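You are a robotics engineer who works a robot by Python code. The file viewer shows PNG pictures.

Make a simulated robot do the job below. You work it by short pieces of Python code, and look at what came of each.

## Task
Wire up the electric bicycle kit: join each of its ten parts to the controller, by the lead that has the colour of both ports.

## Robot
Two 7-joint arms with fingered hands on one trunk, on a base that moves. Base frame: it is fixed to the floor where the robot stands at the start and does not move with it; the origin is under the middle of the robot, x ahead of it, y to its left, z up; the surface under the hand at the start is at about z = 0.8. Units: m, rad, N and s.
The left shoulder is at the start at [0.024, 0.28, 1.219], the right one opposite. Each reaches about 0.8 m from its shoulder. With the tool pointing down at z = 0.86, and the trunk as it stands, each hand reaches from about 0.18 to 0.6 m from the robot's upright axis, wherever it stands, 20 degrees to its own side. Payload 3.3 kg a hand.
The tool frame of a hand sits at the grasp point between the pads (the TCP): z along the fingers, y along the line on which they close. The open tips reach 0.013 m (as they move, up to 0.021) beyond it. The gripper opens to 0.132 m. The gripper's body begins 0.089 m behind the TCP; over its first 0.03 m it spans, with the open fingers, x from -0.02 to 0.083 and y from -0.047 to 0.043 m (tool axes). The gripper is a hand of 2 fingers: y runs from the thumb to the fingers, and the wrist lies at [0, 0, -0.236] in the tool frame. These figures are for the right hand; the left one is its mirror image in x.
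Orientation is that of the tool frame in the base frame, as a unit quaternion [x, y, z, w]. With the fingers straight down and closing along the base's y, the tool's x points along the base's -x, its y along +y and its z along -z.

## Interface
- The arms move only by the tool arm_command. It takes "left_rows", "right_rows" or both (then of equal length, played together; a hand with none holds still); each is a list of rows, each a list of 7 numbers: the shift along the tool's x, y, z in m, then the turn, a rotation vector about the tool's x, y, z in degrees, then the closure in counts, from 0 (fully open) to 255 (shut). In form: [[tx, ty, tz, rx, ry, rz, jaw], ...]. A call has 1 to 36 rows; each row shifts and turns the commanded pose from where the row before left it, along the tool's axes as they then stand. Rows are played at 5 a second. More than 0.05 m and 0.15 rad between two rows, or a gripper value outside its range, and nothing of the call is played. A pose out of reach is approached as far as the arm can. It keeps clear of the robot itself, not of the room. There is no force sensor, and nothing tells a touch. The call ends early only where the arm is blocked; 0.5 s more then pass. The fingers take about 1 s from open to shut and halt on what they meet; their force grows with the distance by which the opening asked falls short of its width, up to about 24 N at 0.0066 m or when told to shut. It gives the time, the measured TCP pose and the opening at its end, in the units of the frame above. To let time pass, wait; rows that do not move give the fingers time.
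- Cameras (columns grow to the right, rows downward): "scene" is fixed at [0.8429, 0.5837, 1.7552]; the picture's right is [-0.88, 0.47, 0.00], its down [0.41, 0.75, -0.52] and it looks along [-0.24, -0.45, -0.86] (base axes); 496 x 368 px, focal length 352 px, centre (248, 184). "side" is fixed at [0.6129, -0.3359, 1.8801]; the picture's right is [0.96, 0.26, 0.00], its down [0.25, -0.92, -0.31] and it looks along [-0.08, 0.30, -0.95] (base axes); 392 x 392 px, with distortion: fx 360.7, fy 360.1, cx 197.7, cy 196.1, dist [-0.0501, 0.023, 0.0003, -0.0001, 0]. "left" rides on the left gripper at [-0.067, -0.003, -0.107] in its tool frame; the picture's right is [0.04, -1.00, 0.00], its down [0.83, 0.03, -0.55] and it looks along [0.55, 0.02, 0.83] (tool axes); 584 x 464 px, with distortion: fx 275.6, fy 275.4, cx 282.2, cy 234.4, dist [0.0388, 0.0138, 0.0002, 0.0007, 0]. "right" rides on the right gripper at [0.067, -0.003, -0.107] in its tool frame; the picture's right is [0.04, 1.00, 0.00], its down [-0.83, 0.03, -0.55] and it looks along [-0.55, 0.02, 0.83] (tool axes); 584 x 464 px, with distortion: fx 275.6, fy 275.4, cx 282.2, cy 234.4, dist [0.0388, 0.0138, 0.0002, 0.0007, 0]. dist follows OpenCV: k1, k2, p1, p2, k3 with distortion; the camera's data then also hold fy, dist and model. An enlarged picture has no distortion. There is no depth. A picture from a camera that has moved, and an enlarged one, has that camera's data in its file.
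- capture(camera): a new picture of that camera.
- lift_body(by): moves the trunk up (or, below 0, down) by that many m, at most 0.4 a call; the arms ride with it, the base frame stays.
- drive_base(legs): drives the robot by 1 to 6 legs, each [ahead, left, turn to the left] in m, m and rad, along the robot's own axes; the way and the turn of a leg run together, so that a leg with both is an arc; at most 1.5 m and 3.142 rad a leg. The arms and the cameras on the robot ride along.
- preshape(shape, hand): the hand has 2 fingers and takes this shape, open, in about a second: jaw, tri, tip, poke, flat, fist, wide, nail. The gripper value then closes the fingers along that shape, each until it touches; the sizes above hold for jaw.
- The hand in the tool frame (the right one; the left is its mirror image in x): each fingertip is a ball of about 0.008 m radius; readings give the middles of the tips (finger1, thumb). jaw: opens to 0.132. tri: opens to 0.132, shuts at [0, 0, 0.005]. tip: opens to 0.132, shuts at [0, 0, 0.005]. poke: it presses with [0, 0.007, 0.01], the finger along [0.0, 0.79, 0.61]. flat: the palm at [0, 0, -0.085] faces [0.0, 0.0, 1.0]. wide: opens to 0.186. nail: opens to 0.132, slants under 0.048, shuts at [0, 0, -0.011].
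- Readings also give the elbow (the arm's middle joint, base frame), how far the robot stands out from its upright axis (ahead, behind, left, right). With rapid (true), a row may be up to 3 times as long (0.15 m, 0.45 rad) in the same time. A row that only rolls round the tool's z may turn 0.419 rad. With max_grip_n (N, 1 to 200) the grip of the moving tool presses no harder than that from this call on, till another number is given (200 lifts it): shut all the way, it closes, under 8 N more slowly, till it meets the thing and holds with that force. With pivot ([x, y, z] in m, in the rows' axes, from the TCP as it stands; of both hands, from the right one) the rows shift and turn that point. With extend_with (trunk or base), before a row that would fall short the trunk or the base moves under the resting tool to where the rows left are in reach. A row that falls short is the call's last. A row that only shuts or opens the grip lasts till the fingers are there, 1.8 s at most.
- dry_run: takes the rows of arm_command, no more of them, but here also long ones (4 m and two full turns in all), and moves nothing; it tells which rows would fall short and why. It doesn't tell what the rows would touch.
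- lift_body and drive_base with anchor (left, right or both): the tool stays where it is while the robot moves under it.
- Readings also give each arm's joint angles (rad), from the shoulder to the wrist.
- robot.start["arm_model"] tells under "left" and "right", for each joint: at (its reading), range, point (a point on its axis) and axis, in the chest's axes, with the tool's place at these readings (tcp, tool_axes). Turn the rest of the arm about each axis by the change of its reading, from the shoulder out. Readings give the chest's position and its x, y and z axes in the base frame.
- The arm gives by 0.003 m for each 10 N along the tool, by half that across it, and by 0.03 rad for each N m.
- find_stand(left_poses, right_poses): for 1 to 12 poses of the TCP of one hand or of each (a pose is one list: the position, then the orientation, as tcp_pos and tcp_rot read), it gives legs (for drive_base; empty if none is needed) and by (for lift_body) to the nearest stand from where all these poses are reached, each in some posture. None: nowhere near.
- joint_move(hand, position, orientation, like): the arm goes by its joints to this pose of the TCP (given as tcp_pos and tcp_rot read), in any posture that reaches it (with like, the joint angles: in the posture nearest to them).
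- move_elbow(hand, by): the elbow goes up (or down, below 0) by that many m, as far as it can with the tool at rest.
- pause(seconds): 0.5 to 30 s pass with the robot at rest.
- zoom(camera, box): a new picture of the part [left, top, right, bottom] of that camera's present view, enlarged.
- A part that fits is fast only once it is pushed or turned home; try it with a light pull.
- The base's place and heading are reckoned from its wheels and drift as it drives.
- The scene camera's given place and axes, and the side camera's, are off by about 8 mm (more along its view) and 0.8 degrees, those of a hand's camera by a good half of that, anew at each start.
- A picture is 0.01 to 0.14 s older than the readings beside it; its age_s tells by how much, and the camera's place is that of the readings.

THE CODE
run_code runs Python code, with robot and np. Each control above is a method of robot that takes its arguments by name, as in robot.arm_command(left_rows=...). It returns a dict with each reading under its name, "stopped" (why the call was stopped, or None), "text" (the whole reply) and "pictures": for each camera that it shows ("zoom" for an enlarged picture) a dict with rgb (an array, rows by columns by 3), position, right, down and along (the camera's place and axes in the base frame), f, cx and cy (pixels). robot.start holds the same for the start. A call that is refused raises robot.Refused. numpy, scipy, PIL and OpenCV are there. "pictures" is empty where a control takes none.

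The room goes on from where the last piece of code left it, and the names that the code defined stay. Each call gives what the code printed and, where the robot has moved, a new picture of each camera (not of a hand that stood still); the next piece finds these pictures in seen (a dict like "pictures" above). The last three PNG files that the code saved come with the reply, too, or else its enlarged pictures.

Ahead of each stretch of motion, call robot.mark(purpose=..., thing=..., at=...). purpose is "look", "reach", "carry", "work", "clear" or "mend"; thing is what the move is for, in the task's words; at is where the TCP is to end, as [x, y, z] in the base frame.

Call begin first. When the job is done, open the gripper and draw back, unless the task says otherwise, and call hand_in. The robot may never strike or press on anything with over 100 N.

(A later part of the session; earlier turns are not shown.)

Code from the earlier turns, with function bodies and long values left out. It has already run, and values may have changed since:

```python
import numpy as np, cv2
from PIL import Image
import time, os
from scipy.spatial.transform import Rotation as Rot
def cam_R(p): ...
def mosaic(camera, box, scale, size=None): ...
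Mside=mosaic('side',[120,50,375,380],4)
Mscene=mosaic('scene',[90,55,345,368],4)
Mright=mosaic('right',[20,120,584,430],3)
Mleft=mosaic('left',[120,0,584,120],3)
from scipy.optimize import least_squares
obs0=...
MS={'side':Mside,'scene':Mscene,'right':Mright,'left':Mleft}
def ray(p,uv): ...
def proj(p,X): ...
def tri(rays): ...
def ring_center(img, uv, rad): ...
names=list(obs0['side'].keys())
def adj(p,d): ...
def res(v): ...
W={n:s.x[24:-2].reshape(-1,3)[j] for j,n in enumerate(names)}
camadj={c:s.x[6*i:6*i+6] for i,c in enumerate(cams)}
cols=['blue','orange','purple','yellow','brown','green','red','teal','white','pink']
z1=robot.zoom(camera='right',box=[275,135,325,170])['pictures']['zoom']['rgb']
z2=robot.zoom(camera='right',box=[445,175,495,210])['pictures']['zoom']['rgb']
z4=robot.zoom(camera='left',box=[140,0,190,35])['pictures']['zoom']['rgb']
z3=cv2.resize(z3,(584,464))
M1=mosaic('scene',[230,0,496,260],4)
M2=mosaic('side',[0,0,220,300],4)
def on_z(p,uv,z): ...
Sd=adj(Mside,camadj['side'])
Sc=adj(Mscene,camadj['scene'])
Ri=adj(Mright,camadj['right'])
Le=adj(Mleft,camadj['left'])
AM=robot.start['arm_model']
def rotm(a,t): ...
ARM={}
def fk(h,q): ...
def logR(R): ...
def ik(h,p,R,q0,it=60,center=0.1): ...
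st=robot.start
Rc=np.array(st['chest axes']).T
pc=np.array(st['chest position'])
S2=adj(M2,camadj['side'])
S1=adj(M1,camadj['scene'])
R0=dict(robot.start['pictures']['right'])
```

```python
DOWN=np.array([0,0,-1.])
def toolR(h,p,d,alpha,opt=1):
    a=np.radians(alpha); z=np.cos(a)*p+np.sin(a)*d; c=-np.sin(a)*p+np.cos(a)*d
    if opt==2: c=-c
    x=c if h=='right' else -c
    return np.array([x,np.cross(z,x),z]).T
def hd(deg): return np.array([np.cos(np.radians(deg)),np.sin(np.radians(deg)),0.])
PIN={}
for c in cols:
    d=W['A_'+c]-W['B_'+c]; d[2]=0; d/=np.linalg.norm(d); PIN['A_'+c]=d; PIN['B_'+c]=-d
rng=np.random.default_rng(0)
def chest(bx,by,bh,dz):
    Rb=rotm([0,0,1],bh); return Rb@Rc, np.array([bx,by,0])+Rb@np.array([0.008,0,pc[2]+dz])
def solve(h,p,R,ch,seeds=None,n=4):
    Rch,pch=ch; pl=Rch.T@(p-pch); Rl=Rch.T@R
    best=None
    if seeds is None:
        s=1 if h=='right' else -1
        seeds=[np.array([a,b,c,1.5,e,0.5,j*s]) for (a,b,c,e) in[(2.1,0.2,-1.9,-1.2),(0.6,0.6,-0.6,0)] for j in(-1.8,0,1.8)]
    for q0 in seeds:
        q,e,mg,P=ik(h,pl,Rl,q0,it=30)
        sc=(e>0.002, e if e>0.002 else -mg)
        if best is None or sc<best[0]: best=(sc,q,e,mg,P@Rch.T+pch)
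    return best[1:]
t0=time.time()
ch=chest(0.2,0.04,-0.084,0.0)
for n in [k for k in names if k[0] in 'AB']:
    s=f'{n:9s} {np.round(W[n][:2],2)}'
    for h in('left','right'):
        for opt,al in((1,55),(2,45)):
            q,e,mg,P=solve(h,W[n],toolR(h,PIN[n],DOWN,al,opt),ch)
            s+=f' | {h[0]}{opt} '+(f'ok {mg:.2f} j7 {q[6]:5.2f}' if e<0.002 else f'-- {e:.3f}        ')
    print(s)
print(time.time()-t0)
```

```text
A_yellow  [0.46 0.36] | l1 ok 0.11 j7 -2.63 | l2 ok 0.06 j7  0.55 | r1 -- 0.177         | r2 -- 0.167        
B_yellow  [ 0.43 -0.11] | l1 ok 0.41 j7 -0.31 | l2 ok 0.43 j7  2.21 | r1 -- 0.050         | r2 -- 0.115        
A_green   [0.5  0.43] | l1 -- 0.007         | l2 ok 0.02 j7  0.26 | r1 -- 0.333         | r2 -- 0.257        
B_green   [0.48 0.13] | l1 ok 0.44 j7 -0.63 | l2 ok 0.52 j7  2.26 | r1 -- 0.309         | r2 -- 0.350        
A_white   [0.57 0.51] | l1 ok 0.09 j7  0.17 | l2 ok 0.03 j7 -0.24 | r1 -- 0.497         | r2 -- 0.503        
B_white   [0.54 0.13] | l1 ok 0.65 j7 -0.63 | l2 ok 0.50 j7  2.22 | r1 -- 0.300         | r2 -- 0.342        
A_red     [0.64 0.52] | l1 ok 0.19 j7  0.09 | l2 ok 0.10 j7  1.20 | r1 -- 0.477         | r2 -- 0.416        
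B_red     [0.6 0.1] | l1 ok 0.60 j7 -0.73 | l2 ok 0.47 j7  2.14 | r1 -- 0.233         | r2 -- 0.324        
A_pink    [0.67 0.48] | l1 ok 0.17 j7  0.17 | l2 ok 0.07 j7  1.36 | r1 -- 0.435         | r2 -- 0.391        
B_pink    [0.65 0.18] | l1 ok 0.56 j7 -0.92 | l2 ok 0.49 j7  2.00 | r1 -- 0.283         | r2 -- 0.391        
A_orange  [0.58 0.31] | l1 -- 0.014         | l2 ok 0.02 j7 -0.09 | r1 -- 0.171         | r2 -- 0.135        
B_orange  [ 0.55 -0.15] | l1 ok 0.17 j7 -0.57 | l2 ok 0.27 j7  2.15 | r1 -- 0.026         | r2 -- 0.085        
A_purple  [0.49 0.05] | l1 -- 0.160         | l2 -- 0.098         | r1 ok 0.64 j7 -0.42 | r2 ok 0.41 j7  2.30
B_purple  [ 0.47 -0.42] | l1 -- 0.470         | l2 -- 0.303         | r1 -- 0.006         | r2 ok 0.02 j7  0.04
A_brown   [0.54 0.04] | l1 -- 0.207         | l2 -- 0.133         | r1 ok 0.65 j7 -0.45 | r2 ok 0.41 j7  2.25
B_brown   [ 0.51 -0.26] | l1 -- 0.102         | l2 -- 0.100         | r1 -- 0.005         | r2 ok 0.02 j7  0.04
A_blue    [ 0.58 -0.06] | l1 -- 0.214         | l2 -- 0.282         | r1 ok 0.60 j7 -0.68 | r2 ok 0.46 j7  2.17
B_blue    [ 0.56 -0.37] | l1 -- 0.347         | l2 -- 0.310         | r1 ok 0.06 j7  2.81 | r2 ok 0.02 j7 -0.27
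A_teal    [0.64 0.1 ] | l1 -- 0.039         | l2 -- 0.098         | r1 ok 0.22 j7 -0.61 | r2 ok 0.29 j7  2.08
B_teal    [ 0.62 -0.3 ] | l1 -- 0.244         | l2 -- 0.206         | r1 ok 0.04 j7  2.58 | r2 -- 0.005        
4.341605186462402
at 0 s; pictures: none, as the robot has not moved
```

```python
# batched IK
def rotm_b(a,t):
    x,y,z=a; K=np.array([[0,-z,y],[z,0,-x],[-y,x,0]]); return np.eye(3)+np.sin(t)[:,None,None]*K+(1-np.cos(t))[:,None,None]*(K@K)
def fkb(h,Q):
    m=ARM[h]; N=len(Q); R=np.tile(np.eye(3),(N,1,1)); t=np.zeros((N,3)); P=np.zeros((N,7,3));A=np.zeros((N,7,3))
    for i in range(7):
        P[:,i]=R@m['pt'][i]+t; A[:,i]=R@m['ax'][i]
        Ri=rotm_b(m['ax'][i],Q[:,i]-m['at'][i]); t=t+np.einsum('nij,nj->ni',R,m['pt'][i]-Ri@m['pt'][i]); R=R@Ri
    return R@m['tcp']+t,R@m['R'],P,A
def ikb(h,p,R,Q0,it=40,center=0.1):
    m=ARM[h]; lo,hi=m['rng'].T; Q=np.clip(Q0,lo+0.02,hi-0.02); mid=(lo+hi)/2; half=(hi-lo)/2
    for k in range(it+1):
        x,Rx,P,A=fkb(h,Q); e=np.concatenate([p-x,0.25*Rot.from_matrix(R@Rx.transpose(0,2,1)).as_rotvec()],1)
        if k==it: break
        J=np.concatenate([np.cross(A,x[:,None]-P),0.25*A],2).transpose(0,2,1)
        u=(Q-mid)/half; gq=np.einsum('nij,ni->nj',J,e); w=np.where(gq*u>0,1/(1+50*np.abs(u)**20),1.0)
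        JT=(J*w[:,None,:]).transpose(0,2,1); Jp=JT@np.linalg.inv(J@JT+1e-4*np.eye(6))
        dq=np.einsum('nij,nj->ni',Jp,e)
        if k<it-8:
            g=-center*(u**7*3+0.05*u); dq+=g-np.einsum('nij,nj->ni',Jp,np.einsum('nij,nj->ni',J,g))
        n=np.abs(dq).max(1,keepdims=True); dq*=np.minimum(1,0.4/np.maximum(n,1e-9))
        Q=np.clip(Q+dq,lo+0.02,hi-0.02)
    return Q,np.linalg.norm(e,axis=1),np.minimum(Q-lo,hi-Q).min(1),P
def seeds_for(h):
    return np.array([[a,b,c,1.4,e,0.5,j] for (a,b,c,e) in[(2.1,0.2,-1.9,-1.2),(0.6,0.6,-0.6,0),(1.0,1.2,-1.2,-0.8),(1.2,0.3,-1.2,-0.8)] for j in(-2.2,0,2.2)])
def solve_many(h,items):
    S=seeds_for(h); n=len(S)
    p=np.repeat([c[0].T@(x-c[1]) for x,R,c in items],n,0); R=np.repeat([c[0].T@R for x,R,c in items],n,0)
    Q,e,mg,P=ikb(h,p,R,np.tile(S,(len(items),1)))
    sc=np.where(e<0.002,mg,-e).reshape(-1,n); i=sc.argmax(1)
    return sc.max(1),Q.reshape(-1,n,7)[np.arange(len(items)),i]
np.set_printoptions(linewidth=220,suppress=True,precision=3)
t0=time.time()
dzs=[-0.1,0,0.08,0.16,0.24]
for al in(55,65):
  print('alpha',al,'dz',dzs)
  for h,pre in(('left','A'),('right','B'),('right','A'),('left','B')):
    for c in cols:
        n=pre+'_'+c
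        if (h=='right' and W[n][1]>0.2) or (h=='left' and W[n][1]<-0.2): continue
        sc,Q=solve_many(h,[(W[n],toolR(h,PIN[n],DOWN,al),chest(0.22,0.04,-0.084,dz)) for dz in dzs])
        print(h,n,sc,np.round(Q[sc.argmax()],1))
print(time.time()-t0)
```

```text
alpha 55 dz [-0.1, 0, 0.08, 0.16, 0.24]
left A_blue [-0.207 -0.209 -0.216 -0.244 -0.248] [ 2.1 -0.4 -2.5  1.  -0.8  1.1  3. ]
left A_orange [-0.003 -0.016  0.046  0.422 -0.003] [ 0.4  0.  -1.   0.9  1.  -1.5 -0.1]
left A_purple [-0.115 -0.076 -0.053 -0.074 -0.135] [ 0.5 -0.4 -1.1  0.8  0.  -1.9  1.1]
left A_yellow [-0.003  0.097  0.02   0.234  0.632] [ 0.3  0.3 -1.2  1.  -0.8 -1.4  1.9]
left A_brown [-0.135 -0.054 -0.093 -0.114 -0.141] [ 0.7 -0.4 -1.1  0.9  0.1 -2.   0.9]
left A_green [0.02  0.02  0.145 0.398 0.76 ] [ 0.4  0.5 -1.2  1.  -0.7 -1.2  1.7]
left A_red [ 0.02   0.175  0.415  0.787 -0.018] [ 0.6  0.5 -0.9  0.8 -0.7 -1.2  1.1]
left A_teal [-0.109  0.02  -0.04  -0.077 -0.142] [ 0.8 -0.4 -0.9  0.7 -0.  -1.9  0.8]
left A_white [0.02  0.126 0.316 0.586 0.709] [ 0.3  0.4 -0.7  0.7  0.1 -1.1  0.4]
left A_pink [ 0.101  0.175  0.417  0.557 -0.039] [ 0.5  0.2 -0.5  0.6  0.5 -1.2 -0.2]
right B_blue [ 0.033  0.085  0.174  0.584 -0.01 ] [ 0.6  0.3 -0.9  0.9 -0.9 -1.4  1.5]
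right B_orange [-0.024 -0.02   0.03   0.187 -0.048] [ 0.6 -0.2 -1.   0.6 -0.1 -1.6  1. ]
right B_purple [-0.026 -0.021  0.205  0.499  0.804] [ 0.4  0.4 -1.   0.9 -0.3 -1.2  1.1]
right B_yellow [-0.042 -0.075 -0.061  0.175 -0.019] [ 0.3 -0.2 -1.5  0.9  0.8 -1.8  0.5]
right B_brown [ 0.095  0.035 -0.009  0.339  0.355] [ 0.5 -0.  -1.1  0.5 -0.1 -1.3  1. ]
right B_green [-0.241 -0.229 -0.263 -0.274 -0.283] [ 0.6 -0.4 -1.1  0.7 -0.1 -2.   1.3]
right B_red [-0.226 -0.224 -0.223 -0.267 -0.272] [ 1.4 -0.4 -2.5  0.7 -0.8  0.8  3. ]
right B_teal [ 0.107  0.119  0.303  0.385 -0.048] [ 0.7 -0.  -0.9  0.5 -0.2 -1.3  0.8]
right B_white [-0.247 -0.254 -0.263 -0.283 -0.29 ] [ 2.1 -0.4 -2.5  1.1 -1.1  1.1  3. ]
right B_pink [-0.296 -0.278 -0.275 -0.336 -0.276] [ 1.4 -0.4 -2.5  0.5 -0.7  0.8  3. ]
right A_blue [ 0.624  0.719  0.817  0.692 -0.011] [ 1.1  0.5 -1.7  1.4 -0.6  0.  -0.8]
right A_purple [0.447 0.66  0.695 0.598 0.336] [ 0.8  0.3 -1.6  1.6 -0.7 -0.4 -0.7]
right A_brown [ 0.576  0.709  0.667  0.544 -0.003] [ 1.2  0.3 -1.7  1.7 -0.7 -0.2 -0.4]
right A_teal [ 0.383  0.302  0.111 -0.036 -0.078] [ 1.5 -0.  -1.7  1.2 -0.9  0.2 -0.3]
left B_orange [ 0.239  0.202  0.085 -0.045 -0.109] [ 1.4 -0.2 -1.6  1.3 -0.9 -0.1 -0.2]
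left B_yellow [ 0.325  0.401  0.422  0.35  -0.011] [ 0.6  0.  -1.5  1.5 -0.7 -0.6 -0.8]
left B_green [0.108 0.374 0.651 0.956 0.834] [ 0.6  0.6 -1.6  1.5 -0.5 -0.2 -1.1]
left B_red [ 0.613  0.711  0.809  0.731 -0.012] [ 1.1  0.5 -1.7  1.4 -0.7  0.1 -0.8]
left B_white [0.352 0.581 0.833 0.925 0.69 ] [ 0.8  0.5 -1.6  1.3 -0.5  0.  -1.1]
left B_pink [ 0.561  0.672  0.774  0.574 -0.031] [ 1.1  0.6 -1.7  1.1 -0.7  0.3 -1. ]
alpha 65 dz [-0.1, 0, 0.08, 0.16, 0.24]
left A_blue [-0.185 -0.178 -0.209 -0.209 -0.198] [ 0.8 -0.4 -0.9  0.7 -0.1 -2.   1.1]
left A_orange [-0.014 -0.016  0.107  0.458  0.523] [ 0.5  0.1 -1.   0.6 -0.5 -1.1  1.2]
left A_purple [-0.071 -0.079  0.06  -0.038 -0.096] [ 0.4 -0.3 -1.1  1.1  0.1 -1.9  1. ]
left A_yellow [-0.037  0.154  0.089  0.358  0.676] [-0.1  0.3 -0.8  1.3  0.6 -1.3  0.2]
left A_brown [-0.071 -0.051 -0.007 -0.055 -0.104] [ 0.5 -0.4 -1.   0.9  0.  -1.8  1. ]
left A_green [-0.019 -0.021  0.23   0.521  0.84 ] [ 0.3  0.6 -1.   1.2 -0.6 -1.1  1.4]
left A_red [ 0.106  0.211  0.448  0.76  -0.013] [ 0.4  0.5 -0.3  1.  -0.4 -1.2  0.5]
left A_teal [-0.045  0.027  0.052 -0.056 -0.102] [ 0.8 -0.3 -0.8  0.5 -0.2 -1.6  0.9]
left A_white [0.02  0.222 0.351 0.631 0.796] [ 0.2  0.4 -0.3  0.9 -0.  -1.   0.3]
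left A_pink [ 0.105  0.192  0.412  0.743 -0.026] [ 0.5  0.4 -0.4  0.8 -0.2 -1.3  0.3]
right B_blue [0.129 0.161 0.219 0.551 0.44 ] [ 0.3  0.1 -0.5  1.1  0.8 -1.4 -0.3]
right B_orange [ 0.056  0.02   0.067  0.342 -0.015] [ 0.5 -0.1 -0.9  0.9 -0.3 -1.6  1.1]
right B_purple [0.02  0.126 0.265 0.567 0.881] [ 0.2  0.5 -0.7  1.1 -0.3 -1.1  0.9]
right B_yellow [0.042 0.02  0.02  0.214 0.263] [ 0.3 -0.1 -1.2  0.8 -0.1 -1.4  1.2]
right B_brown [0.061 0.02  0.062 0.365 0.548] [ 0.5  0.1 -1.   0.8 -0.5 -1.2  1.3]
right B_green [-0.198 -0.185 -0.21  -0.226 -0.258] [ 0.5 -0.4 -1.1  0.9 -0.1 -2.   1.3]
right B_red [-0.197 -0.191 -0.187 -0.232 -0.24 ] [ 1.4 -0.4 -2.5  0.7 -0.7  0.8  3. ]
right B_teal [ 0.136  0.198  0.258  0.514 -0.028] [ 0.8  0.1 -0.9  0.6 -0.7 -1.2  1.2]
right B_white [-0.216 -0.222 -0.209 -0.237 -0.263] [ 0.5 -0.4 -0.9  0.7  0.1 -1.9  1. ]
right B_pink [-0.252 -0.239 -0.24  -0.3   -0.259] [ 1.6 -0.4 -2.5  0.6 -0.6  0.9  3. ]
right A_blue [ 0.504  0.567  0.659  0.629 -0.003] [ 1.1  0.4 -1.7  1.4 -0.8 -0.1 -0.7]
right A_purple [0.508 0.525 0.557 0.498 0.277] [ 1.   0.2 -1.6  1.5 -0.9 -0.4 -0.5]
right A_brown [0.526 0.551 0.538 0.445 0.071] [ 1.3  0.2 -1.8  1.7 -0.9 -0.2 -0.2]
right A_teal [ 0.21   0.123 -0.035 -0.059 -0.091] [ 1.6 -0.2 -1.8  1.  -1.   0.3 -0.3]
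left B_orange [ 0.06  -0.003 -0.059 -0.099 -0.142] [ 1.5 -0.3 -1.6  1.1 -1.1  0.  -0.1]
left B_yellow [ 0.164  0.216  0.266  0.228 -0.043] [ 0.7 -0.1 -1.4  1.3 -1.  -0.8 -0.6]
left B_green [0.102 0.34  0.601 0.871 0.804] [ 0.8  0.6 -1.7  1.6 -0.6 -0.4 -0.9]
left B_red [ 0.493  0.563  0.658  0.678 -0.002] [ 0.9  0.3 -1.6  1.  -0.8 -0.  -1. ]
left B_white [0.348 0.551 0.676 0.82  0.679] [ 0.9  0.5 -1.7  1.4 -0.6 -0.2 -0.9]
left B_pink [ 0.45   0.541  0.64   0.714 -0.018] [ 1.   0.3 -1.8  0.8 -0.7  0.3 -1.1]
2.9488823413848877
at 0 s; pictures: none, as the robot has not moved
```

```python
heads=[-120,-90,-60,-30,0,30,60,90,120]
for dz in (0.0,0.08,0.14):
  print('dz',dz,'headings',heads)
  for n in ['C_green','C_pink','C_blue','C_brown']+['P_'+c for c in cols]:
    s=f'{n:9s}'
    for h in('left','right'):
        sc,Q=solve_many(h,[(W[n]+[0,0,0.03],toolR(h,DOWN,hd(a),55),chest(0.23,0.04,-0.084,dz)) for a in heads])
        s+=' | '+h[0]+' '+' '.join((f'{x:4.2f}' if x>0 else '  - ') for x in sc)
    print(s)
```

```text
dz 0.0 headings [-120, -90, -60, -30, 0, 30, 60, 90, 120]
C_green   | l   -  0.43 0.51 0.55 0.52 0.23   -    -    -  | r   -    -    -    -  0.05 0.28 0.34   -    - 
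C_pink    | l   -  0.27 0.45 0.38 0.13   -    -    -    -  | r   -    -    -  0.18 0.48 0.51 0.52   -    - 
C_blue    | l   -  0.52 0.46 0.61 0.38 0.12   -    -    -  | r   -    -    -    -  0.10 0.32 0.39 0.15   - 
C_brown   | l   -  0.52 0.47 0.42 0.17   -    -    -    -  | r   -    -    -  0.23 0.48 0.53 0.48 0.55   - 
P_blue    | l   -  0.54 0.61 0.56 0.53 0.14   -    -    -  | r   -    -    -    -    -    -  0.10   -    - 
P_orange  | l   -    -    -    -    -    -    -    -    -  | r   -  0.08   -  0.28 0.43 0.43 0.62 0.46   - 
P_purple  | l   -  0.18 0.65 0.52 0.55 0.35 0.07 0.17   -  | r   -    -    -    -    -    -    -    -    - 
P_yellow  | l   -    -    -    -    -    -    -    -    -  | r   -    -  0.34 0.63 0.65 0.50 0.32   -    - 
P_brown   | l   -  0.04 0.25 0.11   -    -    -    -    -  | r   -    -  0.03 0.22 0.59 0.56 0.55 0.52   - 
P_green   | l   -    -    -  0.37 0.08   -    -    -    -  | r   -    -    -    -  0.06 0.30   -    -    - 
P_red     | l   -    -  0.18 0.60 0.62 0.50   -    -    -  | r   -    -    -    -    -    -    -    -    - 
P_teal    | l   -    -    -    -    -    -    -    -    -  | r   -    -    -  0.47 0.56 0.70 0.19   -    - 
P_white   | l   -    -  0.26 0.62 0.59 0.22   -    -    -  | r   -    -    -    -    -    -    -    -    - 
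P_pink    | l   -    -    -    -    -    -    -    -    -  | r   -    -    -    -  0.44 0.51   -    -    - 
dz 0.08 headings [-120, -90, -60, -30, 0, 30, 60, 90, 120]
C_green   | l   -    -  0.77 0.65 0.50 0.18   -    -    -  | r   -    -    -    -    -  0.24 0.20   -    - 
C_pink    | l   -    -  0.45 0.33 0.03   -    -    -    -  | r   -    -    -  0.10 0.42 0.58 0.66   -    - 
C_blue    | l   -  0.55 0.79 0.74 0.53 0.25   -    -    -  | r   -    -    -    -    -  0.30 0.38   -    - 
C_brown   | l   -  0.34 0.53 0.39 0.11   -    -    -    -  | r   -    -    -  0.18 0.46 0.65 0.75 0.17   - 
P_blue    | l   -  0.45 0.79 0.79 0.72 0.35 0.22   -    -  | r   -    -    -    -    -    -    -    -    - 
P_orange  | l   -    -    -    -    -    -    -    -    -  | r   -    -  0.18 0.51 0.68 0.79 0.78   -    - 
P_purple  | l   -    -  0.79 0.84 0.81 0.59 0.39   -    -  | r   -    -    -    -    -    -    -    -    - 
P_yellow  | l   -    -    -    -    -    -    -    -    -  | r   -    -  0.46 0.66 0.78 0.77   -    -    - 
P_brown   | l   -    -  0.19   -    -    -    -    -    -  | r   -    -  0.20 0.48 0.78 0.84 0.77   -    - 
P_green   | l   -    -    -  0.16   -    -    -    -    -  | r   -    -    -    -    -    -    -    -    - 
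P_red     | l   -    -    -  0.84 0.61 0.51   -    -    -  | r   -    -    -    -    -    -    -    -    - 
P_teal    | l   -    -    -    -    -    -    -    -    -  | r   -    -    -  0.34 0.53 0.73   -    -    - 
P_white   | l   -    -    -  0.62 0.49   -    -    -    -  | r   -    -    -    -    -    -    -    -    - 
P_pink    | l   -    -    -    -    -    -    -    -    -  | r   -    -    -    -  0.30 0.43   -    -    - 
dz 0.14 headings [-120, -90, -60, -30, 0, 30, 60, 90, 120]
C_green   | l   -    -  0.72 0.62 0.43   -    -    -    -  | r   -    -    -    -    -  0.06   -    -    - 
C_pink    | l   -    -  0.31 0.25   -    -    -    -    -  | r   -    -    -    -  0.34 0.54 0.34   -    - 
C_blue    | l   -    -  0.84 0.71 0.44 0.16   -    -    -  | r   -    -    -    -    -  0.23 0.23   -    - 
C_brown   | l   -    -  0.47 0.33   -    -    -    -    -  | r   -    -    -  0.06 0.38 0.63 0.69   -    - 
P_blue    | l   -    -  0.89 0.90 0.74 0.54 0.07   -    -  | r   -    -    -    -    -    -    -    -    - 
P_orange  | l   -    -    -    -    -    -    -    -    -  | r   -    -  0.43 0.60 0.85 0.94 0.75   -    - 
P_purple  | l   -    -  0.46 0.94 0.81 0.69 0.38   -    -  | r   -    -    -    -    -    -    -    -    - 
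P_yellow  | l   -    -    -    -    -    -    -    -    -  | r   -    -    -  0.56 0.77 0.69   -    -    - 
P_brown   | l   -    -    -    -    -    -    -    -    -  | r   -    -    -  0.46 0.68 0.86 0.83   -    - 
P_green   | l   -    -    -    -    -    -    -    -    -  | r   -    -    -    -    -    -    -    -    - 
P_red     | l   -    -    -  0.50 0.56 0.17   -    -    -  | r   -    -    -    -    -    -    -    -    - 
P_teal    | l   -    -    -    -    -    -    -    -    -  | r   -    -    -    -  0.45 0.21   -    -    - 
P_white   | l   -    -    -  0.30 0.37   -    -    -    -  | r   -    -    -    -    -    -    -    -    - 
P_pink    | l   -    -    -    -    -    -    -    -    -  | r   -    -    -    -    -    -    -    -    -
at 0 s; pictures: none, as the robot has not moved
```

```python
M3=mosaic('left',[0,0,584,400],2); Image.fromarray(M3['rgb']).save('a.png')
M4=mosaic('right',[0,0,584,170],2); Image.fromarray(M4['rgb']).save('b.png')
M5=mosaic('scene',[280,180,496,368],4); Image.fromarray(M5['rgb']).save('c.png')
```

```text
at 0 s; pictures: a.png, b.png, c.png
```

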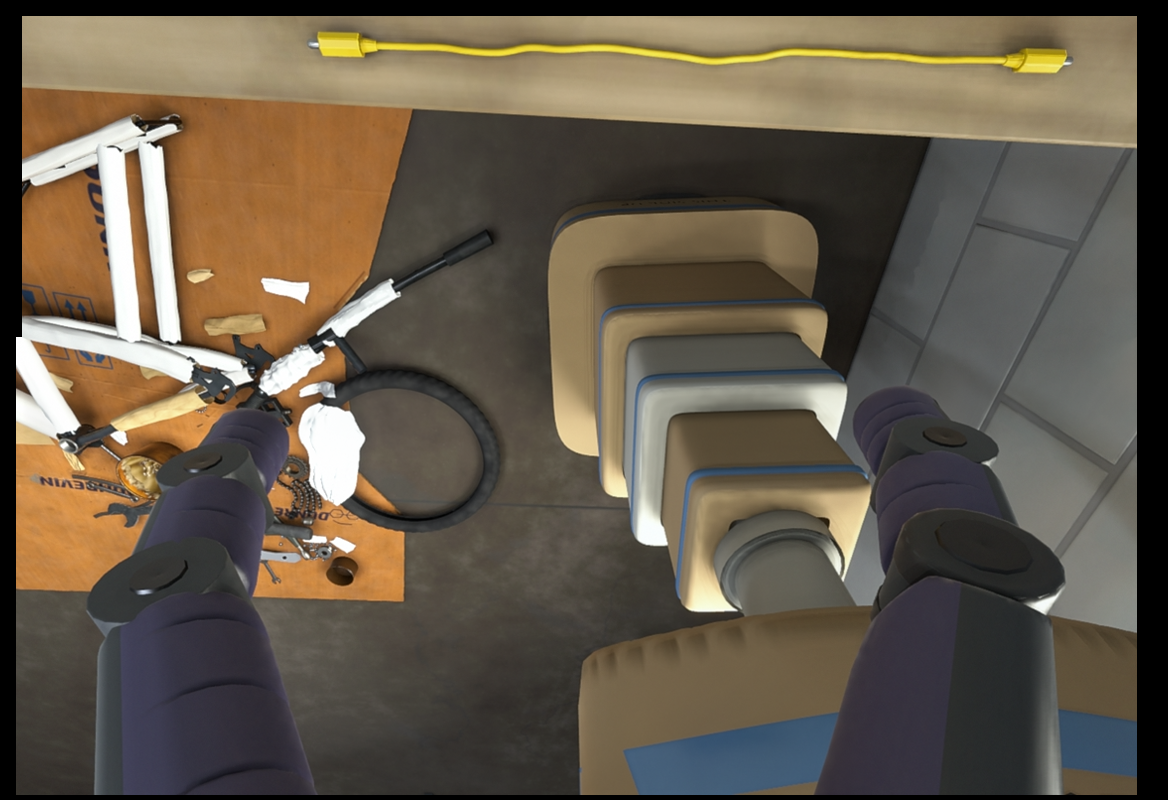

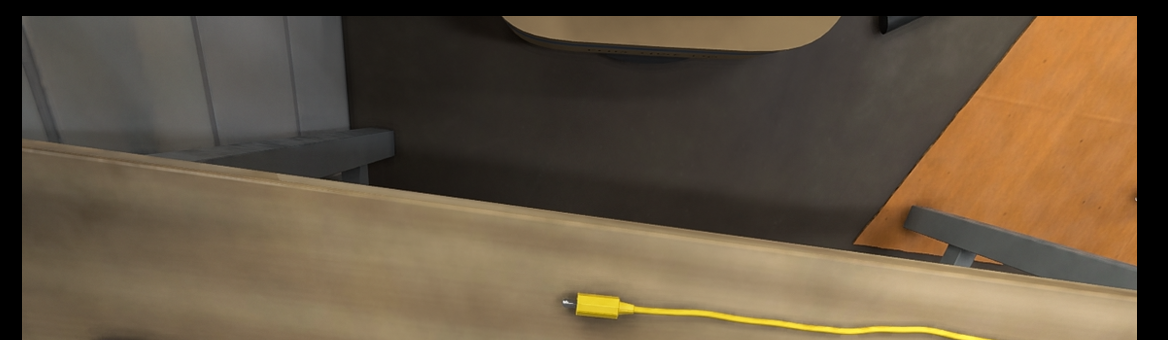

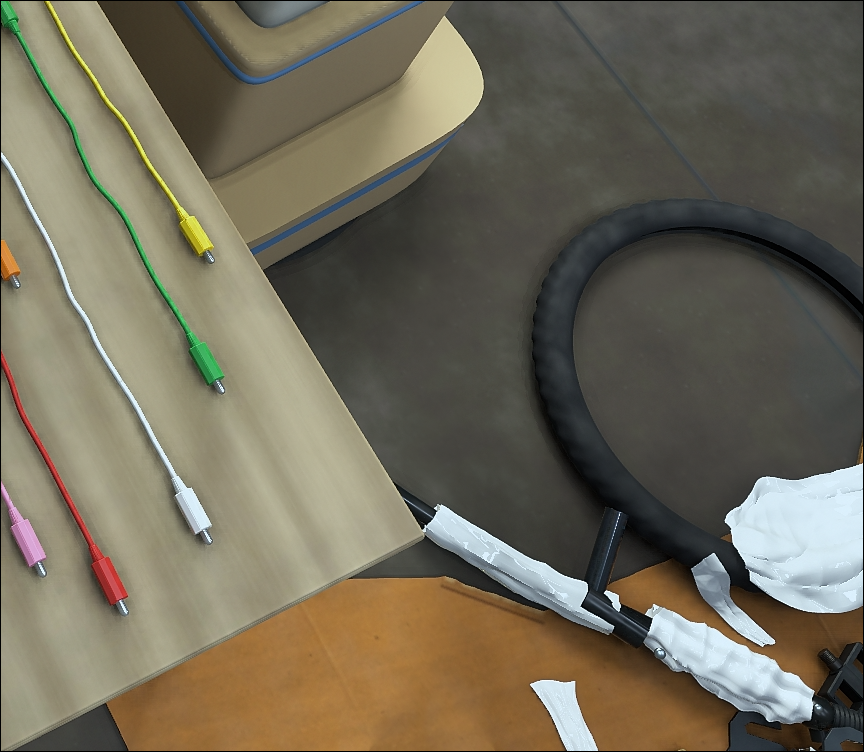

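```python
L3=adj(M3,camadj['left']); R4=adj(M4,camadj['right']); S5=adj(M5,camadj['scene'])
print('top box stripe FL',tri([ray(L3,(692,474)),ray(S1,(560,527))]),'FR',tri([ray(L3,(862,472)),ray(S1,(438,400))]))
print('2nd box FL',tri([ray(L3,(642,378)),ray(S1,(500,674))]),'FR',tri([ray(L3,(842,376)),ray(S1,(355,502)),ray(S2,(335,858))]))
print('3rd box FL',tri([ray(L3,(604,310)),ray(S1,(452,800))]),'FR',tri([ray(L3,(822,305)),ray(S1,(286,592)),ray(S2,(408,945))]))
print('base FR',tri([ray(L3,(800,215)),ray(S2,(500,1062)),ray(R4,(530,35))]),'FL',tri([ray(L3,(560,230)),ray(S2,(608,705)),ray(R4,(805,45))]))
print('handlebar tip',tri([ray(L3,(490,237)),ray(S2,(637,655)),ray(R4,(885,25))]))
print('wall foot',on_z(L3,(930,140),0),on_z(L3,(850,372),0),on_z(R4,(345,20),0),on_z(R4,(350,128),0))
print('legs',on_z(R4,(395,130),0),on_z(R4,(395,157),0),on_z(R4,(912,207),0),on_z(R4,(905,230),0))
print('table corner',on_z(S5,(424,536),0.804))
print('tyre',on_z(L3,(500,460),0.02),'cardboard',on_z(L3,(412,110),0),on_z(R4,(855,243),0))
```

```text
top box stripe FL [0.092 0.093 0.794] FR [ 0.085 -0.088  0.784]
2nd box FL [0.132 0.128 0.638] FR [ 0.126 -0.118  0.633]
3rd box FL [0.168 0.164 0.478] FR [ 0.16  -0.154  0.458]
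base FR [ 0.236 -0.202  0.187] FL [0.229 0.221 0.19 ]
handlebar tip [0.194 0.375 0.029]
wall foot [ 0.33  -0.505  0.   ] [-0.16 -0.47 -0.  ] [ 0.226 -0.494  0.   ] [ 0.377 -0.512  0.   ]
legs [ 0.377 -0.432  0.   ] [ 0.419 -0.437  0.   ] [0.462 0.54  0.   ] [0.503 0.542 0.   ]
table corner [0.444 0.595 0.804]
tyre [-0.372  0.415  0.02 ] cardboard [0.418 0.505 0.   ] [0.531 0.453 0.   ]
at 0 s; pictures: none, as the robot has not moved
```

```python
plan={'green':('left','C_green',-30,'P_green',25),'pink':('left','C_pink',-30,'P_pink',25),'white':('left','P_white',-25,'C_white',-5),'red':('left','P_red',-20,'C_red',20),'teal':('right','C_teal',-5,'P_teal',20),
'brown':('right','C_brown',-30,'P_brown',20),'yellow':('left','C_yellow',-30,'P_yellow',10),'blue':('right','P_blue',-30,'C_blue',25),'purple':('right','P_purple',-20,'C_purple',-5),'orange':('left','C_orange',-5,'P_orange',20)}
for bx,by,dz in((0.25,0.05,0),(0.25,0.05,-0.04),(0.23,0.05,-0.04),(0.25,0.03,0),(0.27,0.05,0)):
    ch=chest(bx,by,-0.084,dz); print(bx,by,dz)
    for c,(h,pl,al,pr,ar) in plan.items():
        n=('B_' if h=='left' else 'A_')+c
        a,qa=solve_many(h,[(W[n],toolR(h,PIN[n],DOWN,55),ch)])
        l,ql=solve_many('left',[(W[pl]+[0,0,d],toolR('left',DOWN,hd(al),55),ch) for d in(0.015,0.05)])
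        r,qr=solve_many('right',[(W[pr]+[0,0,d],toolR('right',DOWN,hd(ar),55),ch) for d in(0.015,0.05)])
        print(f'  {c:7s}',a,l,r,(np.round(qa[0],1),np.round(ql[0],1),np.round(qr[0],1)) if (bx,by,dz)==(0.25,0.05,0) else '')
o,d=ray(S1,(245,112)); print('sill',o+d*(-0.46-o[1])/d[1])
```

```text
0.25 0.05 0
  green   [0.286] [0.601 0.518] [0.339 0.372] (array([ 0.7,  0.8, -1.3,  2.2, -1. , -0.4, -0.6]), array([ 0.3,  0.2, -0.5,  1.8, -0.3, -0.9,  2.1]), array([ 1.4, -0. , -2.2,  0.9, -0.1, -0.3, -2.6]))
  pink    [0.691] [0.354 0.37 ] [0.523 0.5  ] (array([ 1.3,  0.7, -1.7,  1.6, -0.8,  0.2, -0.8]), array([ 0.6, -0. , -1. ,  1.4,  0.2, -0.9,  2. ]), array([ 0.7,  0.1, -0.5,  1.1, -0.5, -0.6,  2.1]))
  white   [0.485] [0.577 0.545] [0.365 0.389] (array([ 0.9,  0.8, -1.3,  2. , -1. , -0.3, -0.6]), array([ 0.6,  0.2, -0.3,  1.3, -0.4, -0.8,  2. ]), array([ 1.2, -0. , -1.7,  1.4, -0.9, -1.2, -2.1]))
  red     [0.719] [0.703 0.637] [0.359 0.376] (array([ 1.2,  0.6, -1.7,  1.8, -0.7, -0. , -0.6]), array([ 0.5,  0.3, -0.1,  1.4, -0.7, -0.8,  2.1]), array([ 0.6, -0. , -1. ,  1.4,  0.2, -1. ,  2. ]))
  teal    [0.421] [0.358 0.382] [0.707 0.656] (array([ 1.2,  0. , -1.6,  1.2, -0.9, -0. , -0.6]), array([ 1.2, -0. , -1.7,  1.4, -0.9, -1.2, -2.1]), array([ 0.5,  0.3, -0.3,  1.4, -0.6, -0.6,  2.1]))
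  brown   [0.661] [0.414 0.416] [0.546 0.473] (array([ 1.1,  0.4, -1.6,  1.9, -0.8, -0.3, -0.4]), array([ 0.5,  0. , -1.2,  1.6,  0.4, -1. ,  2. ]), array([ 0.1,  0.3, -0.2,  2. , -0.6, -0.9,  2.2]))
  yellow  [0.35] [0.509 0.502] [0.641 0.416] (array([ 0.8, -0.1, -1.5,  1.7, -1. , -0.8, -0.3]), array([ 0.5,  0.1, -1.1,  1.7,  0.3, -1. ,  2. ]), array([ 0.3,  0.4,  0.1,  1.6, -0.8, -0.7,  2.2]))
  blue    [0.721] [0.52  0.432] [0.349 0.346] (array([ 1.2,  0.6, -1.7,  1.8, -0.7, -0.1, -0.6]), array([-0. ,  0.2,  0. ,  2. , -0.8, -0.8,  2.1]), array([ 0.5, -0.1, -1.1,  1.5,  0.3, -1. ,  2. ]))
  purple  [0.547] [0.616 0.415] [0.286 0.3  ] (array([ 1. ,  0.4, -1.6,  2. , -0.9, -0.5, -0.4]), array([ 0. ,  0.4,  0.1,  1.9, -0.8, -0.7,  2.3]), array([ 1.1, -0.1, -1.6,  1.4, -1. , -1.5, -2.2]))
  orange  [0.189] [0.424 0.379] [0.535 0.299] (array([ 1.1, -0.2, -1.5,  1.1, -0.9, -0.3, -0.5]), array([ 1.1,  0.1, -1.5,  1.6, -1. , -1.5, -2.1]), array([ 0. ,  0.5,  0.1,  2. , -0.9, -0.7,  2.4]))
0.25 0.05 -0.04
  green   [0.16] [0.506 0.439] [0.377 0.394] 
  pink    [0.642] [0.373 0.394] [0.496 0.458] 
  white   [0.37] [0.54 0.49] [0.385 0.407] 
  red     [0.656] [0.627 0.503] [0.379 0.399] 
  teal    [0.45] [0.379 0.4  ] [0.646 0.564] 
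  brown   [0.558] [0.415 0.409] [0.463 0.187] 
  yellow  [0.301] [0.502 0.526] [0.384 0.212] 
  blue    [0.63] [0.419 0.217] [0.344 0.341] 
  purple  [0.441] [0.372 0.144] [0.302 0.306] 
  orange  [0.201] [0.388 0.3  ] [0.279 0.155] 
0.23 0.05 -0.04
  green   [0.227] [0.494 0.409] [0.344 0.379] 
  pink    [0.635] [0.365 0.385] [0.487 0.461] 
  white   [0.449] [0.54  0.507] [0.365 0.37 ] 
  red     [0.671] [0.656 0.588] [0.36 0.38] 
  teal    [0.407] [0.37  0.375] [0.65  0.594] 
  brown   [0.631] [0.39 0.41] [0.539 0.217] 
  yellow  [0.327] [0.504 0.527] [0.476 0.271] 
  blue    [0.673] [0.441 0.2  ] [0.318 0.33 ] 
  purple  [0.509] [0.407 0.214] [0.286 0.302] 
  orange  [0.191] [0.414 0.377] [0.289 0.194] 
0.25 0.03 0
  green   [0.27] [0.621 0.525] [0.292 0.335] 
  pink    [0.683] [0.409 0.434] [0.487 0.468] 
  white   [0.469] [0.61  0.574] [0.305 0.323] 
  red     [0.716] [0.742 0.617] [0.315 0.316] 
  teal    [0.351] [0.424 0.445] [0.669 0.618] 
  brown   [0.696] [0.471 0.469] [0.544 0.464] 
  yellow  [0.414] [0.56  0.546] [0.675 0.445] 
  blue    [0.723] [0.523 0.431] [0.301 0.3  ] 
  purple  [0.587] [0.639 0.385] [0.232 0.238] 
  orange  [0.267] [0.425 0.374] [0.511 0.3  ] 
0.27 0.05 0
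  green   [0.228] [0.63  0.538] [0.357 0.378] 
  pink    [0.7] [0.376 0.376] [0.541 0.506] 
  white   [0.414] [0.588 0.537] [0.389 0.414] 
  red     [0.673] [0.693 0.61 ] [0.39  0.391] 
  teal    [0.461] [0.371 0.395] [0.732 0.668] 
  brown   [0.593] [0.436 0.439] [0.479 0.395] 
  yellow  [0.335] [0.538 0.541] [0.591 0.351] 
  blue    [0.649] [0.446 0.354] [0.377 0.375] 
  purple  [0.488] [0.548 0.398] [0.303 0.309] 
  orange  [0.2] [0.425 0.318] [0.468 0.296] 
sill [ 0.072 -0.46   0.852]
at 0 s; pictures: none, as the robot has not moved
```

```python
robot.mark(purpose='reach',thing='green lead',at=[float(x) for x in W['B_green']])
r=robot.drive_base(legs=[[0.246,0.064,-0.084]])
print(r['text'])
last=r
```

```text
t: 2.6
left_tcp_pos: [0.6195, 0.2345, 1.1563]
left_tcp_rot: [0.044, 0.999, -0.001, 0.0]
left_width: 0.1317
left_shape: jaw
left_fingertips: [[0.0002, 0.0741, 0.0049], [0.0, -0.0752, 0.0046]]
left_joint angles: [2.522, 0.4, -1.951, 1.761, -1.459, 0.829, -1.899]
left_elbow: [0.4838, 0.4053, 1.4352]
right_tcp_pos: [0.6278, -0.1061, 1.0488]
right_tcp_rot: [0.044, 0.999, -0.002, 0.0]
right_width: 0.1321
right_shape: jaw
right_fingertips: [[0.0001, 0.0741, 0.0052], [0.0001, -0.074, 0.0051]]
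right_joint angles: [2.175, 0.176, -1.885, 1.632, -1.335, 0.559, 1.431]
right_elbow: [0.4957, -0.2761, 1.3726]
trunk travel left (down, up): [-0.5, 0.261]
robot x, y, heading: [0.2526, 0.0534, -0.09]
stands out: [0.441, 0.302, 0.435, 0.365]
chest position: [0.2606, 0.0551, 1.219]
chest axes: [[0.9958, -0.0888, -0.0226], [0.0888, 0.996, -0.0004], [0.0226, -0.0016, 0.9997]]
at 3 s; pictures: scene, right, left, side
```

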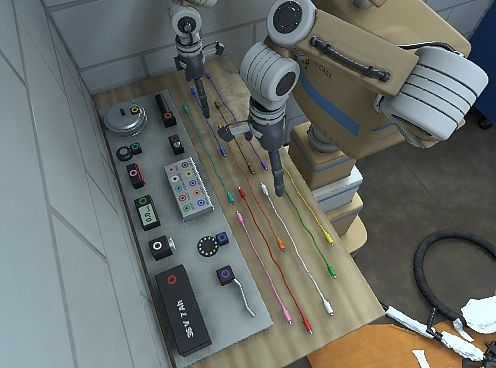

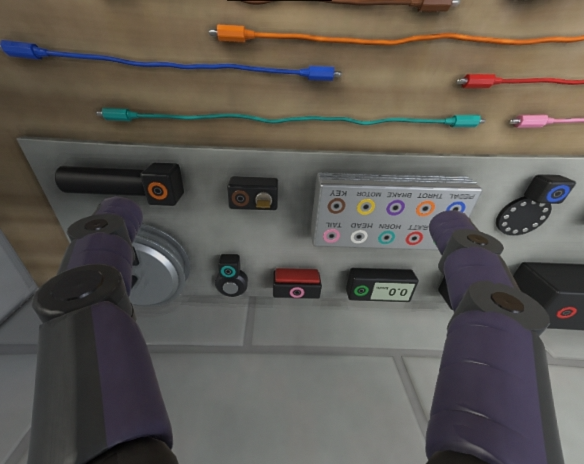

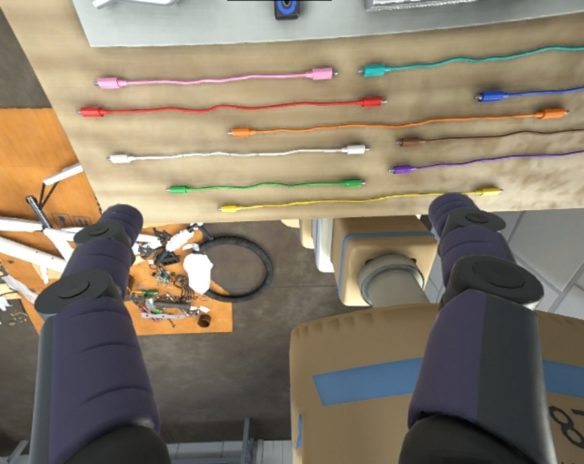

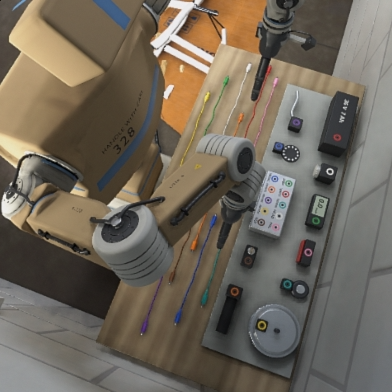

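```python
from scipy.ndimage import map_coordinates, gaussian_filter1d
import glob
def rawproj(p,X):
    c=(np.asarray(X)-p['position'])@cam_R(p); x,y=c[0]/c[2],c[1]/c[2]
    if 'dist' in p:
        k1,k2,p1,p2,k3=p['dist']; r2=x*x+y*y; g=1+k1*r2+k2*r2*r2
        x,y=x*g+2*p1*x*y+p2*(r2+2*x*x), y*g+p1*(r2+2*y*y)+2*p2*x*y
    return np.array([p['cx']+p['f']*x,p['cy']+p.get('fy',p['f'])*y]),c[2]
def cap(cam):
    r=robot.capture(camera=cam); return r['pictures'][cam]
def zoom_at(cam,p,X,half,maxz=6.0):
    # p: present picture of cam; half: half size in m
    uv,d=rawproj(p,X); H,Wd=p['rgb'].shape[:2]
    if d<0.02 or not(0<=uv[0]<Wd and 0<=uv[1]<H): return None
    hh=min(max(half*p['f']/d,H/2/maxz),H/2-1); hw=hh*Wd/H
    u=np.clip(uv[0],hw,Wd-hw); v=np.clip(uv[1],hh,H-hh)
    z=robot.zoom(camera=cam,box=[float(u-hw),float(v-hh),float(u+hw),float(v+hh)])['pictures']['zoom']
    z['cam']=cam; return z
def lab(img,s=0.8):
    return cv2.GaussianBlur(cv2.cvtColor(img.astype(np.float32)/255,cv2.COLOR_RGB2LAB),(0,0),s)
def samp(L,uv):
    return np.stack([map_coordinates(L[...,k],[uv[...,1],uv[...,0]],order=1,mode='nearest') for k in range(L.shape[2])],-1)
def rectify(p,X,half=0.02,n=160):
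    g=np.linspace(-half,half,n); P=np.array(X)+np.stack([np.repeat(-g[:,None],n,1),np.repeat(-g[None],n,0),np.zeros((n,n))],-1)
    uv=proj(p,P).astype(np.float32); return cv2.remap(p['rgb'],uv[...,0],uv[...,1],cv2.INTER_CUBIC)
pr=cap('right'); pl=cap('left'); print(robot.capture(camera='side').keys())
z=zoom_at('right',pr,W['C_purple'],0.02); z2=zoom_at('right',pr,W['P_orange'],0.02); z3=zoom_at('right',pr,W['P_brown'],0.02)
Q=adj(z,camadj['right'])
Image.fromarray(np.hstack([rectify(adj(a,camadj['right']),W[n],0.02,400) for a,n in((z,'C_purple'),(z2,'P_orange'),(z3,'P_brown'))])).save('a.png')
z4=zoom_at('right',pr,W['A_blue'],0.03); z5=zoom_at('left',pl,W['B_pink'],0.03)
Image.fromarray(np.hstack([z4['rgb'][:460],z5['rgb'][:460]])).save('b.png')
print(z4['rgb'].shape,z4['f'],z4['cx'],z4['cy'])
```

```text
dict_keys(['stopped', 'text', 'taken', 'pictures'])
(462, 584, 3) 1673.5 75.0 1194.5
at 3 s; pictures: a.png, b.png
```

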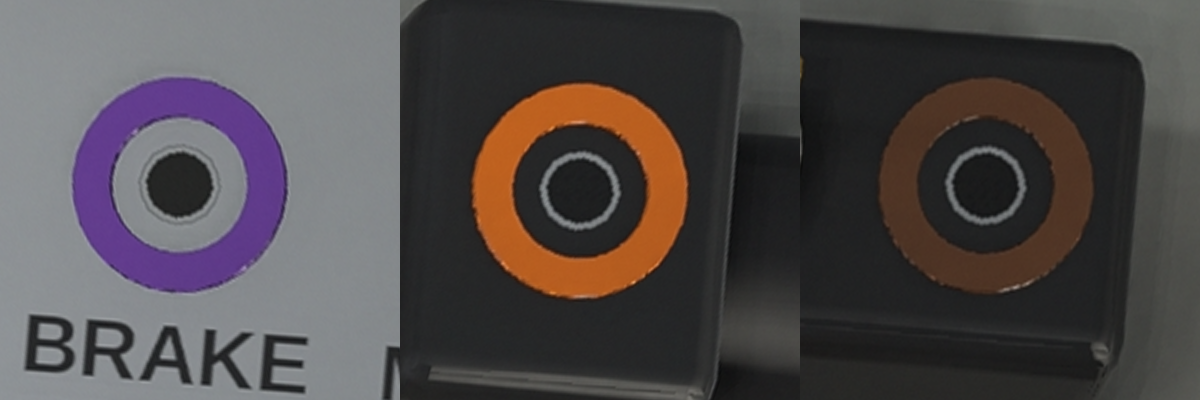

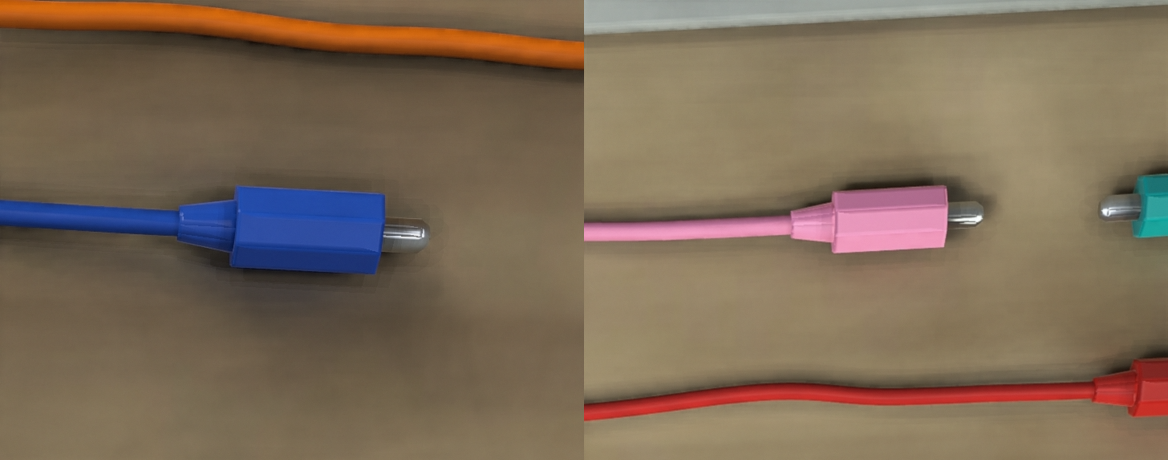

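```python
RO,RI=0.01075,0.0067
def ring_fit(p,X,search=0.007,ro=RO,show=None):
    # returns centre on plane z=X[2], scale, inlier count, rms(mm)
    half=0.0125+search; res_=0.0002; n=int(2*half/res_)|1
    g=np.linspace(-half,half,n); res_=g[1]-g[0]
    P=np.array(X)+np.stack([np.repeat(g[:,None],n,1),np.repeat(g[None],n,0),np.zeros((n,n))],-1)
    if 'L' not in p: p['L']=lab(p['rgb'])
    Lr=cv2.GaussianBlur(samp(p['L'],proj(p,P)).astype(np.float32),(0,0),1.2)
    gx=np.gradient(Lr,axis=0); gy=np.gradient(Lr,axis=1)
    Txx=(gx*gx).sum(-1);Tyy=(gy*gy).sum(-1);Txy=(gx*gy).sum(-1); N=Txx+Tyy+1.0
    k=int(0.012/res_); gg=np.arange(-k,k+1)*res_; XX,YY=np.meshgrid(gg,gg,indexing='ij'); rr=np.hypot(XX,YY)+1e-9
    Wk=np.exp(-((rr-ro)/0.0004)**2)+np.exp(-((rr-RI)/0.0004)**2)
    sc=cv2.filter2D((Txx-Tyy)/N,-1,(Wk*(XX**2-YY**2)/rr**2).astype(np.float32))+cv2.filter2D(2*Txy/N,-1,(Wk*2*XX*YY/rr**2).astype(np.float32))
    m=int(search/res_); c0=n//2; sub=sc[c0-m:c0+m+1,c0-m:c0+m+1]; i,j=np.unravel_index(sub.argmax(),sub.shape)
    c=np.array([X[0]+(i-m)*res_,X[1]+(j-m)*res_]); s=1.0
    ang=np.linspace(0,2*np.pi,120,endpoint=False); U=np.stack([np.cos(ang),np.sin(ang)],-1)
    for win in(0.0009,0.0006):
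        pts=[];r0=[]
        for R_,sg in((ro,1),(RI,-1)):
            t=np.linspace(-0.0016,0.0016,65)
            Pxy=c+U[:,None]*(R_*s+sg*t)[None,:,None]
            prof=samp(p['L'],proj(p,np.concatenate([Pxy,np.full(Pxy.shape[:2]+(1,),X[2])],-1)))
            fg=prof[:,4:14].mean(1); bg=prof[:,-14:-4].mean(1); med=np.median(fg,0); d=bg-fg; dn=np.linalg.norm(d,axis=1)
            al=np.clip(((prof-fg[:,None])*d[:,None]).sum(-1)/(dn**2+1e-6)[:,None],0,1)
            sel=np.abs(t)<=win+1e-9
            te=t[sel][-1]-al[:,sel].mean(1)*(t[sel][-1]-t[sel][0])
            ok=(dn>8)&(np.linalg.norm(fg-med,axis=1)<12)&(np.linalg.norm(bg-np.median(bg,0),axis=1)<14)
            pts.append((c+U*(R_*s+sg*te)[:,None])[ok]); r0.append(np.full(ok.sum(),R_))
        n_out=len(pts[0]); pts=np.vstack(pts); r0=np.concatenate(r0)
        if len(pts)<30: return None
        isin=r0<0.008
        f=lambda v:np.r_[(np.linalg.norm(pts-v[:2],axis=1)-r0*v[2]-np.where(isin,-v[3],v[3]))*1e4,v[3]*1e4]
        o=least_squares(f,[c[0],c[1],s,0],loss='cauchy',f_scale=1.0,x_scale=[1e-4,1e-4,0.01,1e-4]); c=o.x[:2]; s=o.x[2]
    inl=np.abs(o.fun[:-1])<2.5
    return dict(X=np.r_[c,X[2]],s=s,n=int(inl.sum()),rms=float(np.sqrt((o.fun[:-1][inl]**2).mean())/10),bias=o.x[3])
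def ncoord(p,X):
    c=(np.asarray(X)-p['position'])@cam_R(p); return c[:2]/c[2]
ports=[n for n in names if n[0] in 'CP']
views=[]
for cam,p in(('side',Sd),('scene',Sc),('right',Ri)):
    ob={}
    for n in ports:
        if n in obs0[cam]:
            o=ring_fit(p,W[n],0.003)
            if o: print(cam,n,np.round((o['X']-W[n])*1000,2),round(o['s'],3),o['n'],round(o['rms'],3),round(o['bias']*1000,2)); 
            if o and o['n']>110: ob[n]=ncoord(p,o['X'])
    views.append(dict(cam=cam,old=True,pos=np.array(MS[cam]['position']),R=cam_R(MS[cam]),obs=ob,sig=0.25/p['f']))
```

```text
side C_blue [-0.18 -0.04  0.  ] 0.999 240 0.016 -0.03
side C_orange [0.01 0.03 0.  ] 0.999 240 0.01 -0.04
side C_purple [-0.36  0.16  0.  ] 0.999 240 0.015 -0.04
side C_yellow [-0.23  0.35  0.  ] 0.998 240 0.009 -0.02
side C_brown [-0.12 -0.12  0.  ] 1.0 240 0.023 -0.05
side C_green [-0.18 -0.21  0.  ] 0.998 240 0.013 -0.03
side C_red [-0.17  0.19  0.  ] 0.999 240 0.011 -0.05
side C_teal [-0.21  0.38  0.  ] 0.999 240 0.015 -0.01
side C_white [-0.55  0.38  0.  ] 1.005 240 0.062 -0.1
side C_pink [-0.19 -0.01  0.  ] 0.998 240 0.011 0.0
side P_purple [-0.02  0.21  0.  ] 0.999 240 0.014 0.03
side P_red [-0.2   0.04  0.  ] 0.998 240 0.011 0.03
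side P_blue [-0.16 -0.21  0.  ] 1.001 240 0.013 0.03
side P_white [-0.15  0.18  0.  ] 1.001 240 0.025 0.04
side P_green [0.02 0.41 0.  ] 0.999 240 0.015 0.03
side P_pink [-0.13  0.15  0.  ] 1.003 240 0.024 0.03
side P_brown [-0.37 -0.05  0.  ] 1.001 240 0.032 -0.02
side P_teal [-0.39  0.17  0.  ] 1.003 240 0.019 0.03
side P_orange [-0.39  0.14  0.  ] 0.998 240 0.012 0.03
side P_yellow [-0.54  0.14  0.  ] 1.0 240 0.019 0.05
scene C_blue [ 0.01 -0.05  0.  ] 1.0 240 0.013 -0.02
scene C_orange [ 0.23 -0.15  0.  ] 0.998 240 0.012 -0.03
scene C_purple [-0.05 -0.    0.  ] 0.999 240 0.016 -0.01
scene C_yellow [-0.   -0.02  0.  ] 0.999 240 0.013 0.01
scene C_brown [ 0.17 -0.54  0.  ] 1.003 240 0.025 -0.03
scene C_green [-0.01 -0.2   0.  ] 1.0 240 0.01 -0.01
scene C_red [0.04 0.19 0.  ] 1.0 240 0.014 -0.03
scene C_teal [-0.01  0.23  0.  ] 0.998 240 0.014 0.04
scene C_white [-0.21 -0.08  0.  ] 1.002 240 0.045 -0.03
scene C_pink [ 0.04 -0.42  0.  ] 0.999 240 0.013 0.0
scene P_purple [-0.15 -0.17  0.  ] 0.998 240 0.016 0.03
scene P_red [-0.41 -0.01  0.  ] 0.999 240 0.014 0.01
scene P_blue [ 0.  -0.2  0. ] 0.999 240 0.011 0.04
scene P_white [-0.17  0.35  0.  ] 1.003 240 0.028 0.05
scene P_green [0.23 0.36 0.  ] 1.0 240 0.017 0.04
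scene P_pink [ 0.26 -0.15  0.  ] 1.001 240 0.03 0.05
scene P_brown [-0.02 -1.12  0.  ] 0.999 228 0.029 0.01
scene P_teal [ 0.22 -0.17  0.  ] 1.002 240 0.042 0.02
scene P_orange [ 0.23 -0.21  0.  ] 1.001 240 0.022 0.02
scene P_yellow [ 0.24 -0.86  0.  ] 1.0 240 0.03 0.04
right C_blue [-0.18 -0.54  0.  ] 0.997 240 0.023 0.01
right C_orange [ 0.23 -0.24  0.  ] 0.998 240 0.022 -0.01
right C_purple [-0.04 -0.04  0.  ] 0.998 240 0.021 -0.0
right C_yellow [0.2  0.19 0.  ] 0.999 240 0.017 0.01
right C_brown [ 0.21 -0.27  0.  ] 1.0 240 0.028 -0.02
right C_green [-0.19 -0.63  0.  ] 0.997 240 0.023 0.01
right C_red [-0.16 -0.18  0.  ] 0.997 240 0.026 -0.01
right C_teal [-0.01  0.2   0.  ] 0.997 240 0.023 0.04
right C_white [0.06 0.17 0.  ] 1.001 240 0.055 -0.02
right C_pink [ 0.25 -0.15  0.  ] 0.999 240 0.019 0.02
right P_white [-0.39 -0.47  0.  ] 1.001 234 0.032 0.06
right P_green [-0.01  0.15  0.  ] 0.999 240 0.027 0.05
right P_pink [0.03 0.06 0.  ] 1.001 221 0.032 0.05
right P_brown [ 0.37 -0.14  0.  ] 1.0 240 0.033 0.02
right P_teal [-0.59  0.35  0.  ] 1.002 240 0.037 0.06
right P_orange [-0.77  0.58  0.  ] 0.997 240 0.016 0.07
right P_yellow [-0.15  0.35  0.  ] 1.001 225 0.029 0.08
at 3 s; pictures: none, as the robot has not moved
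```

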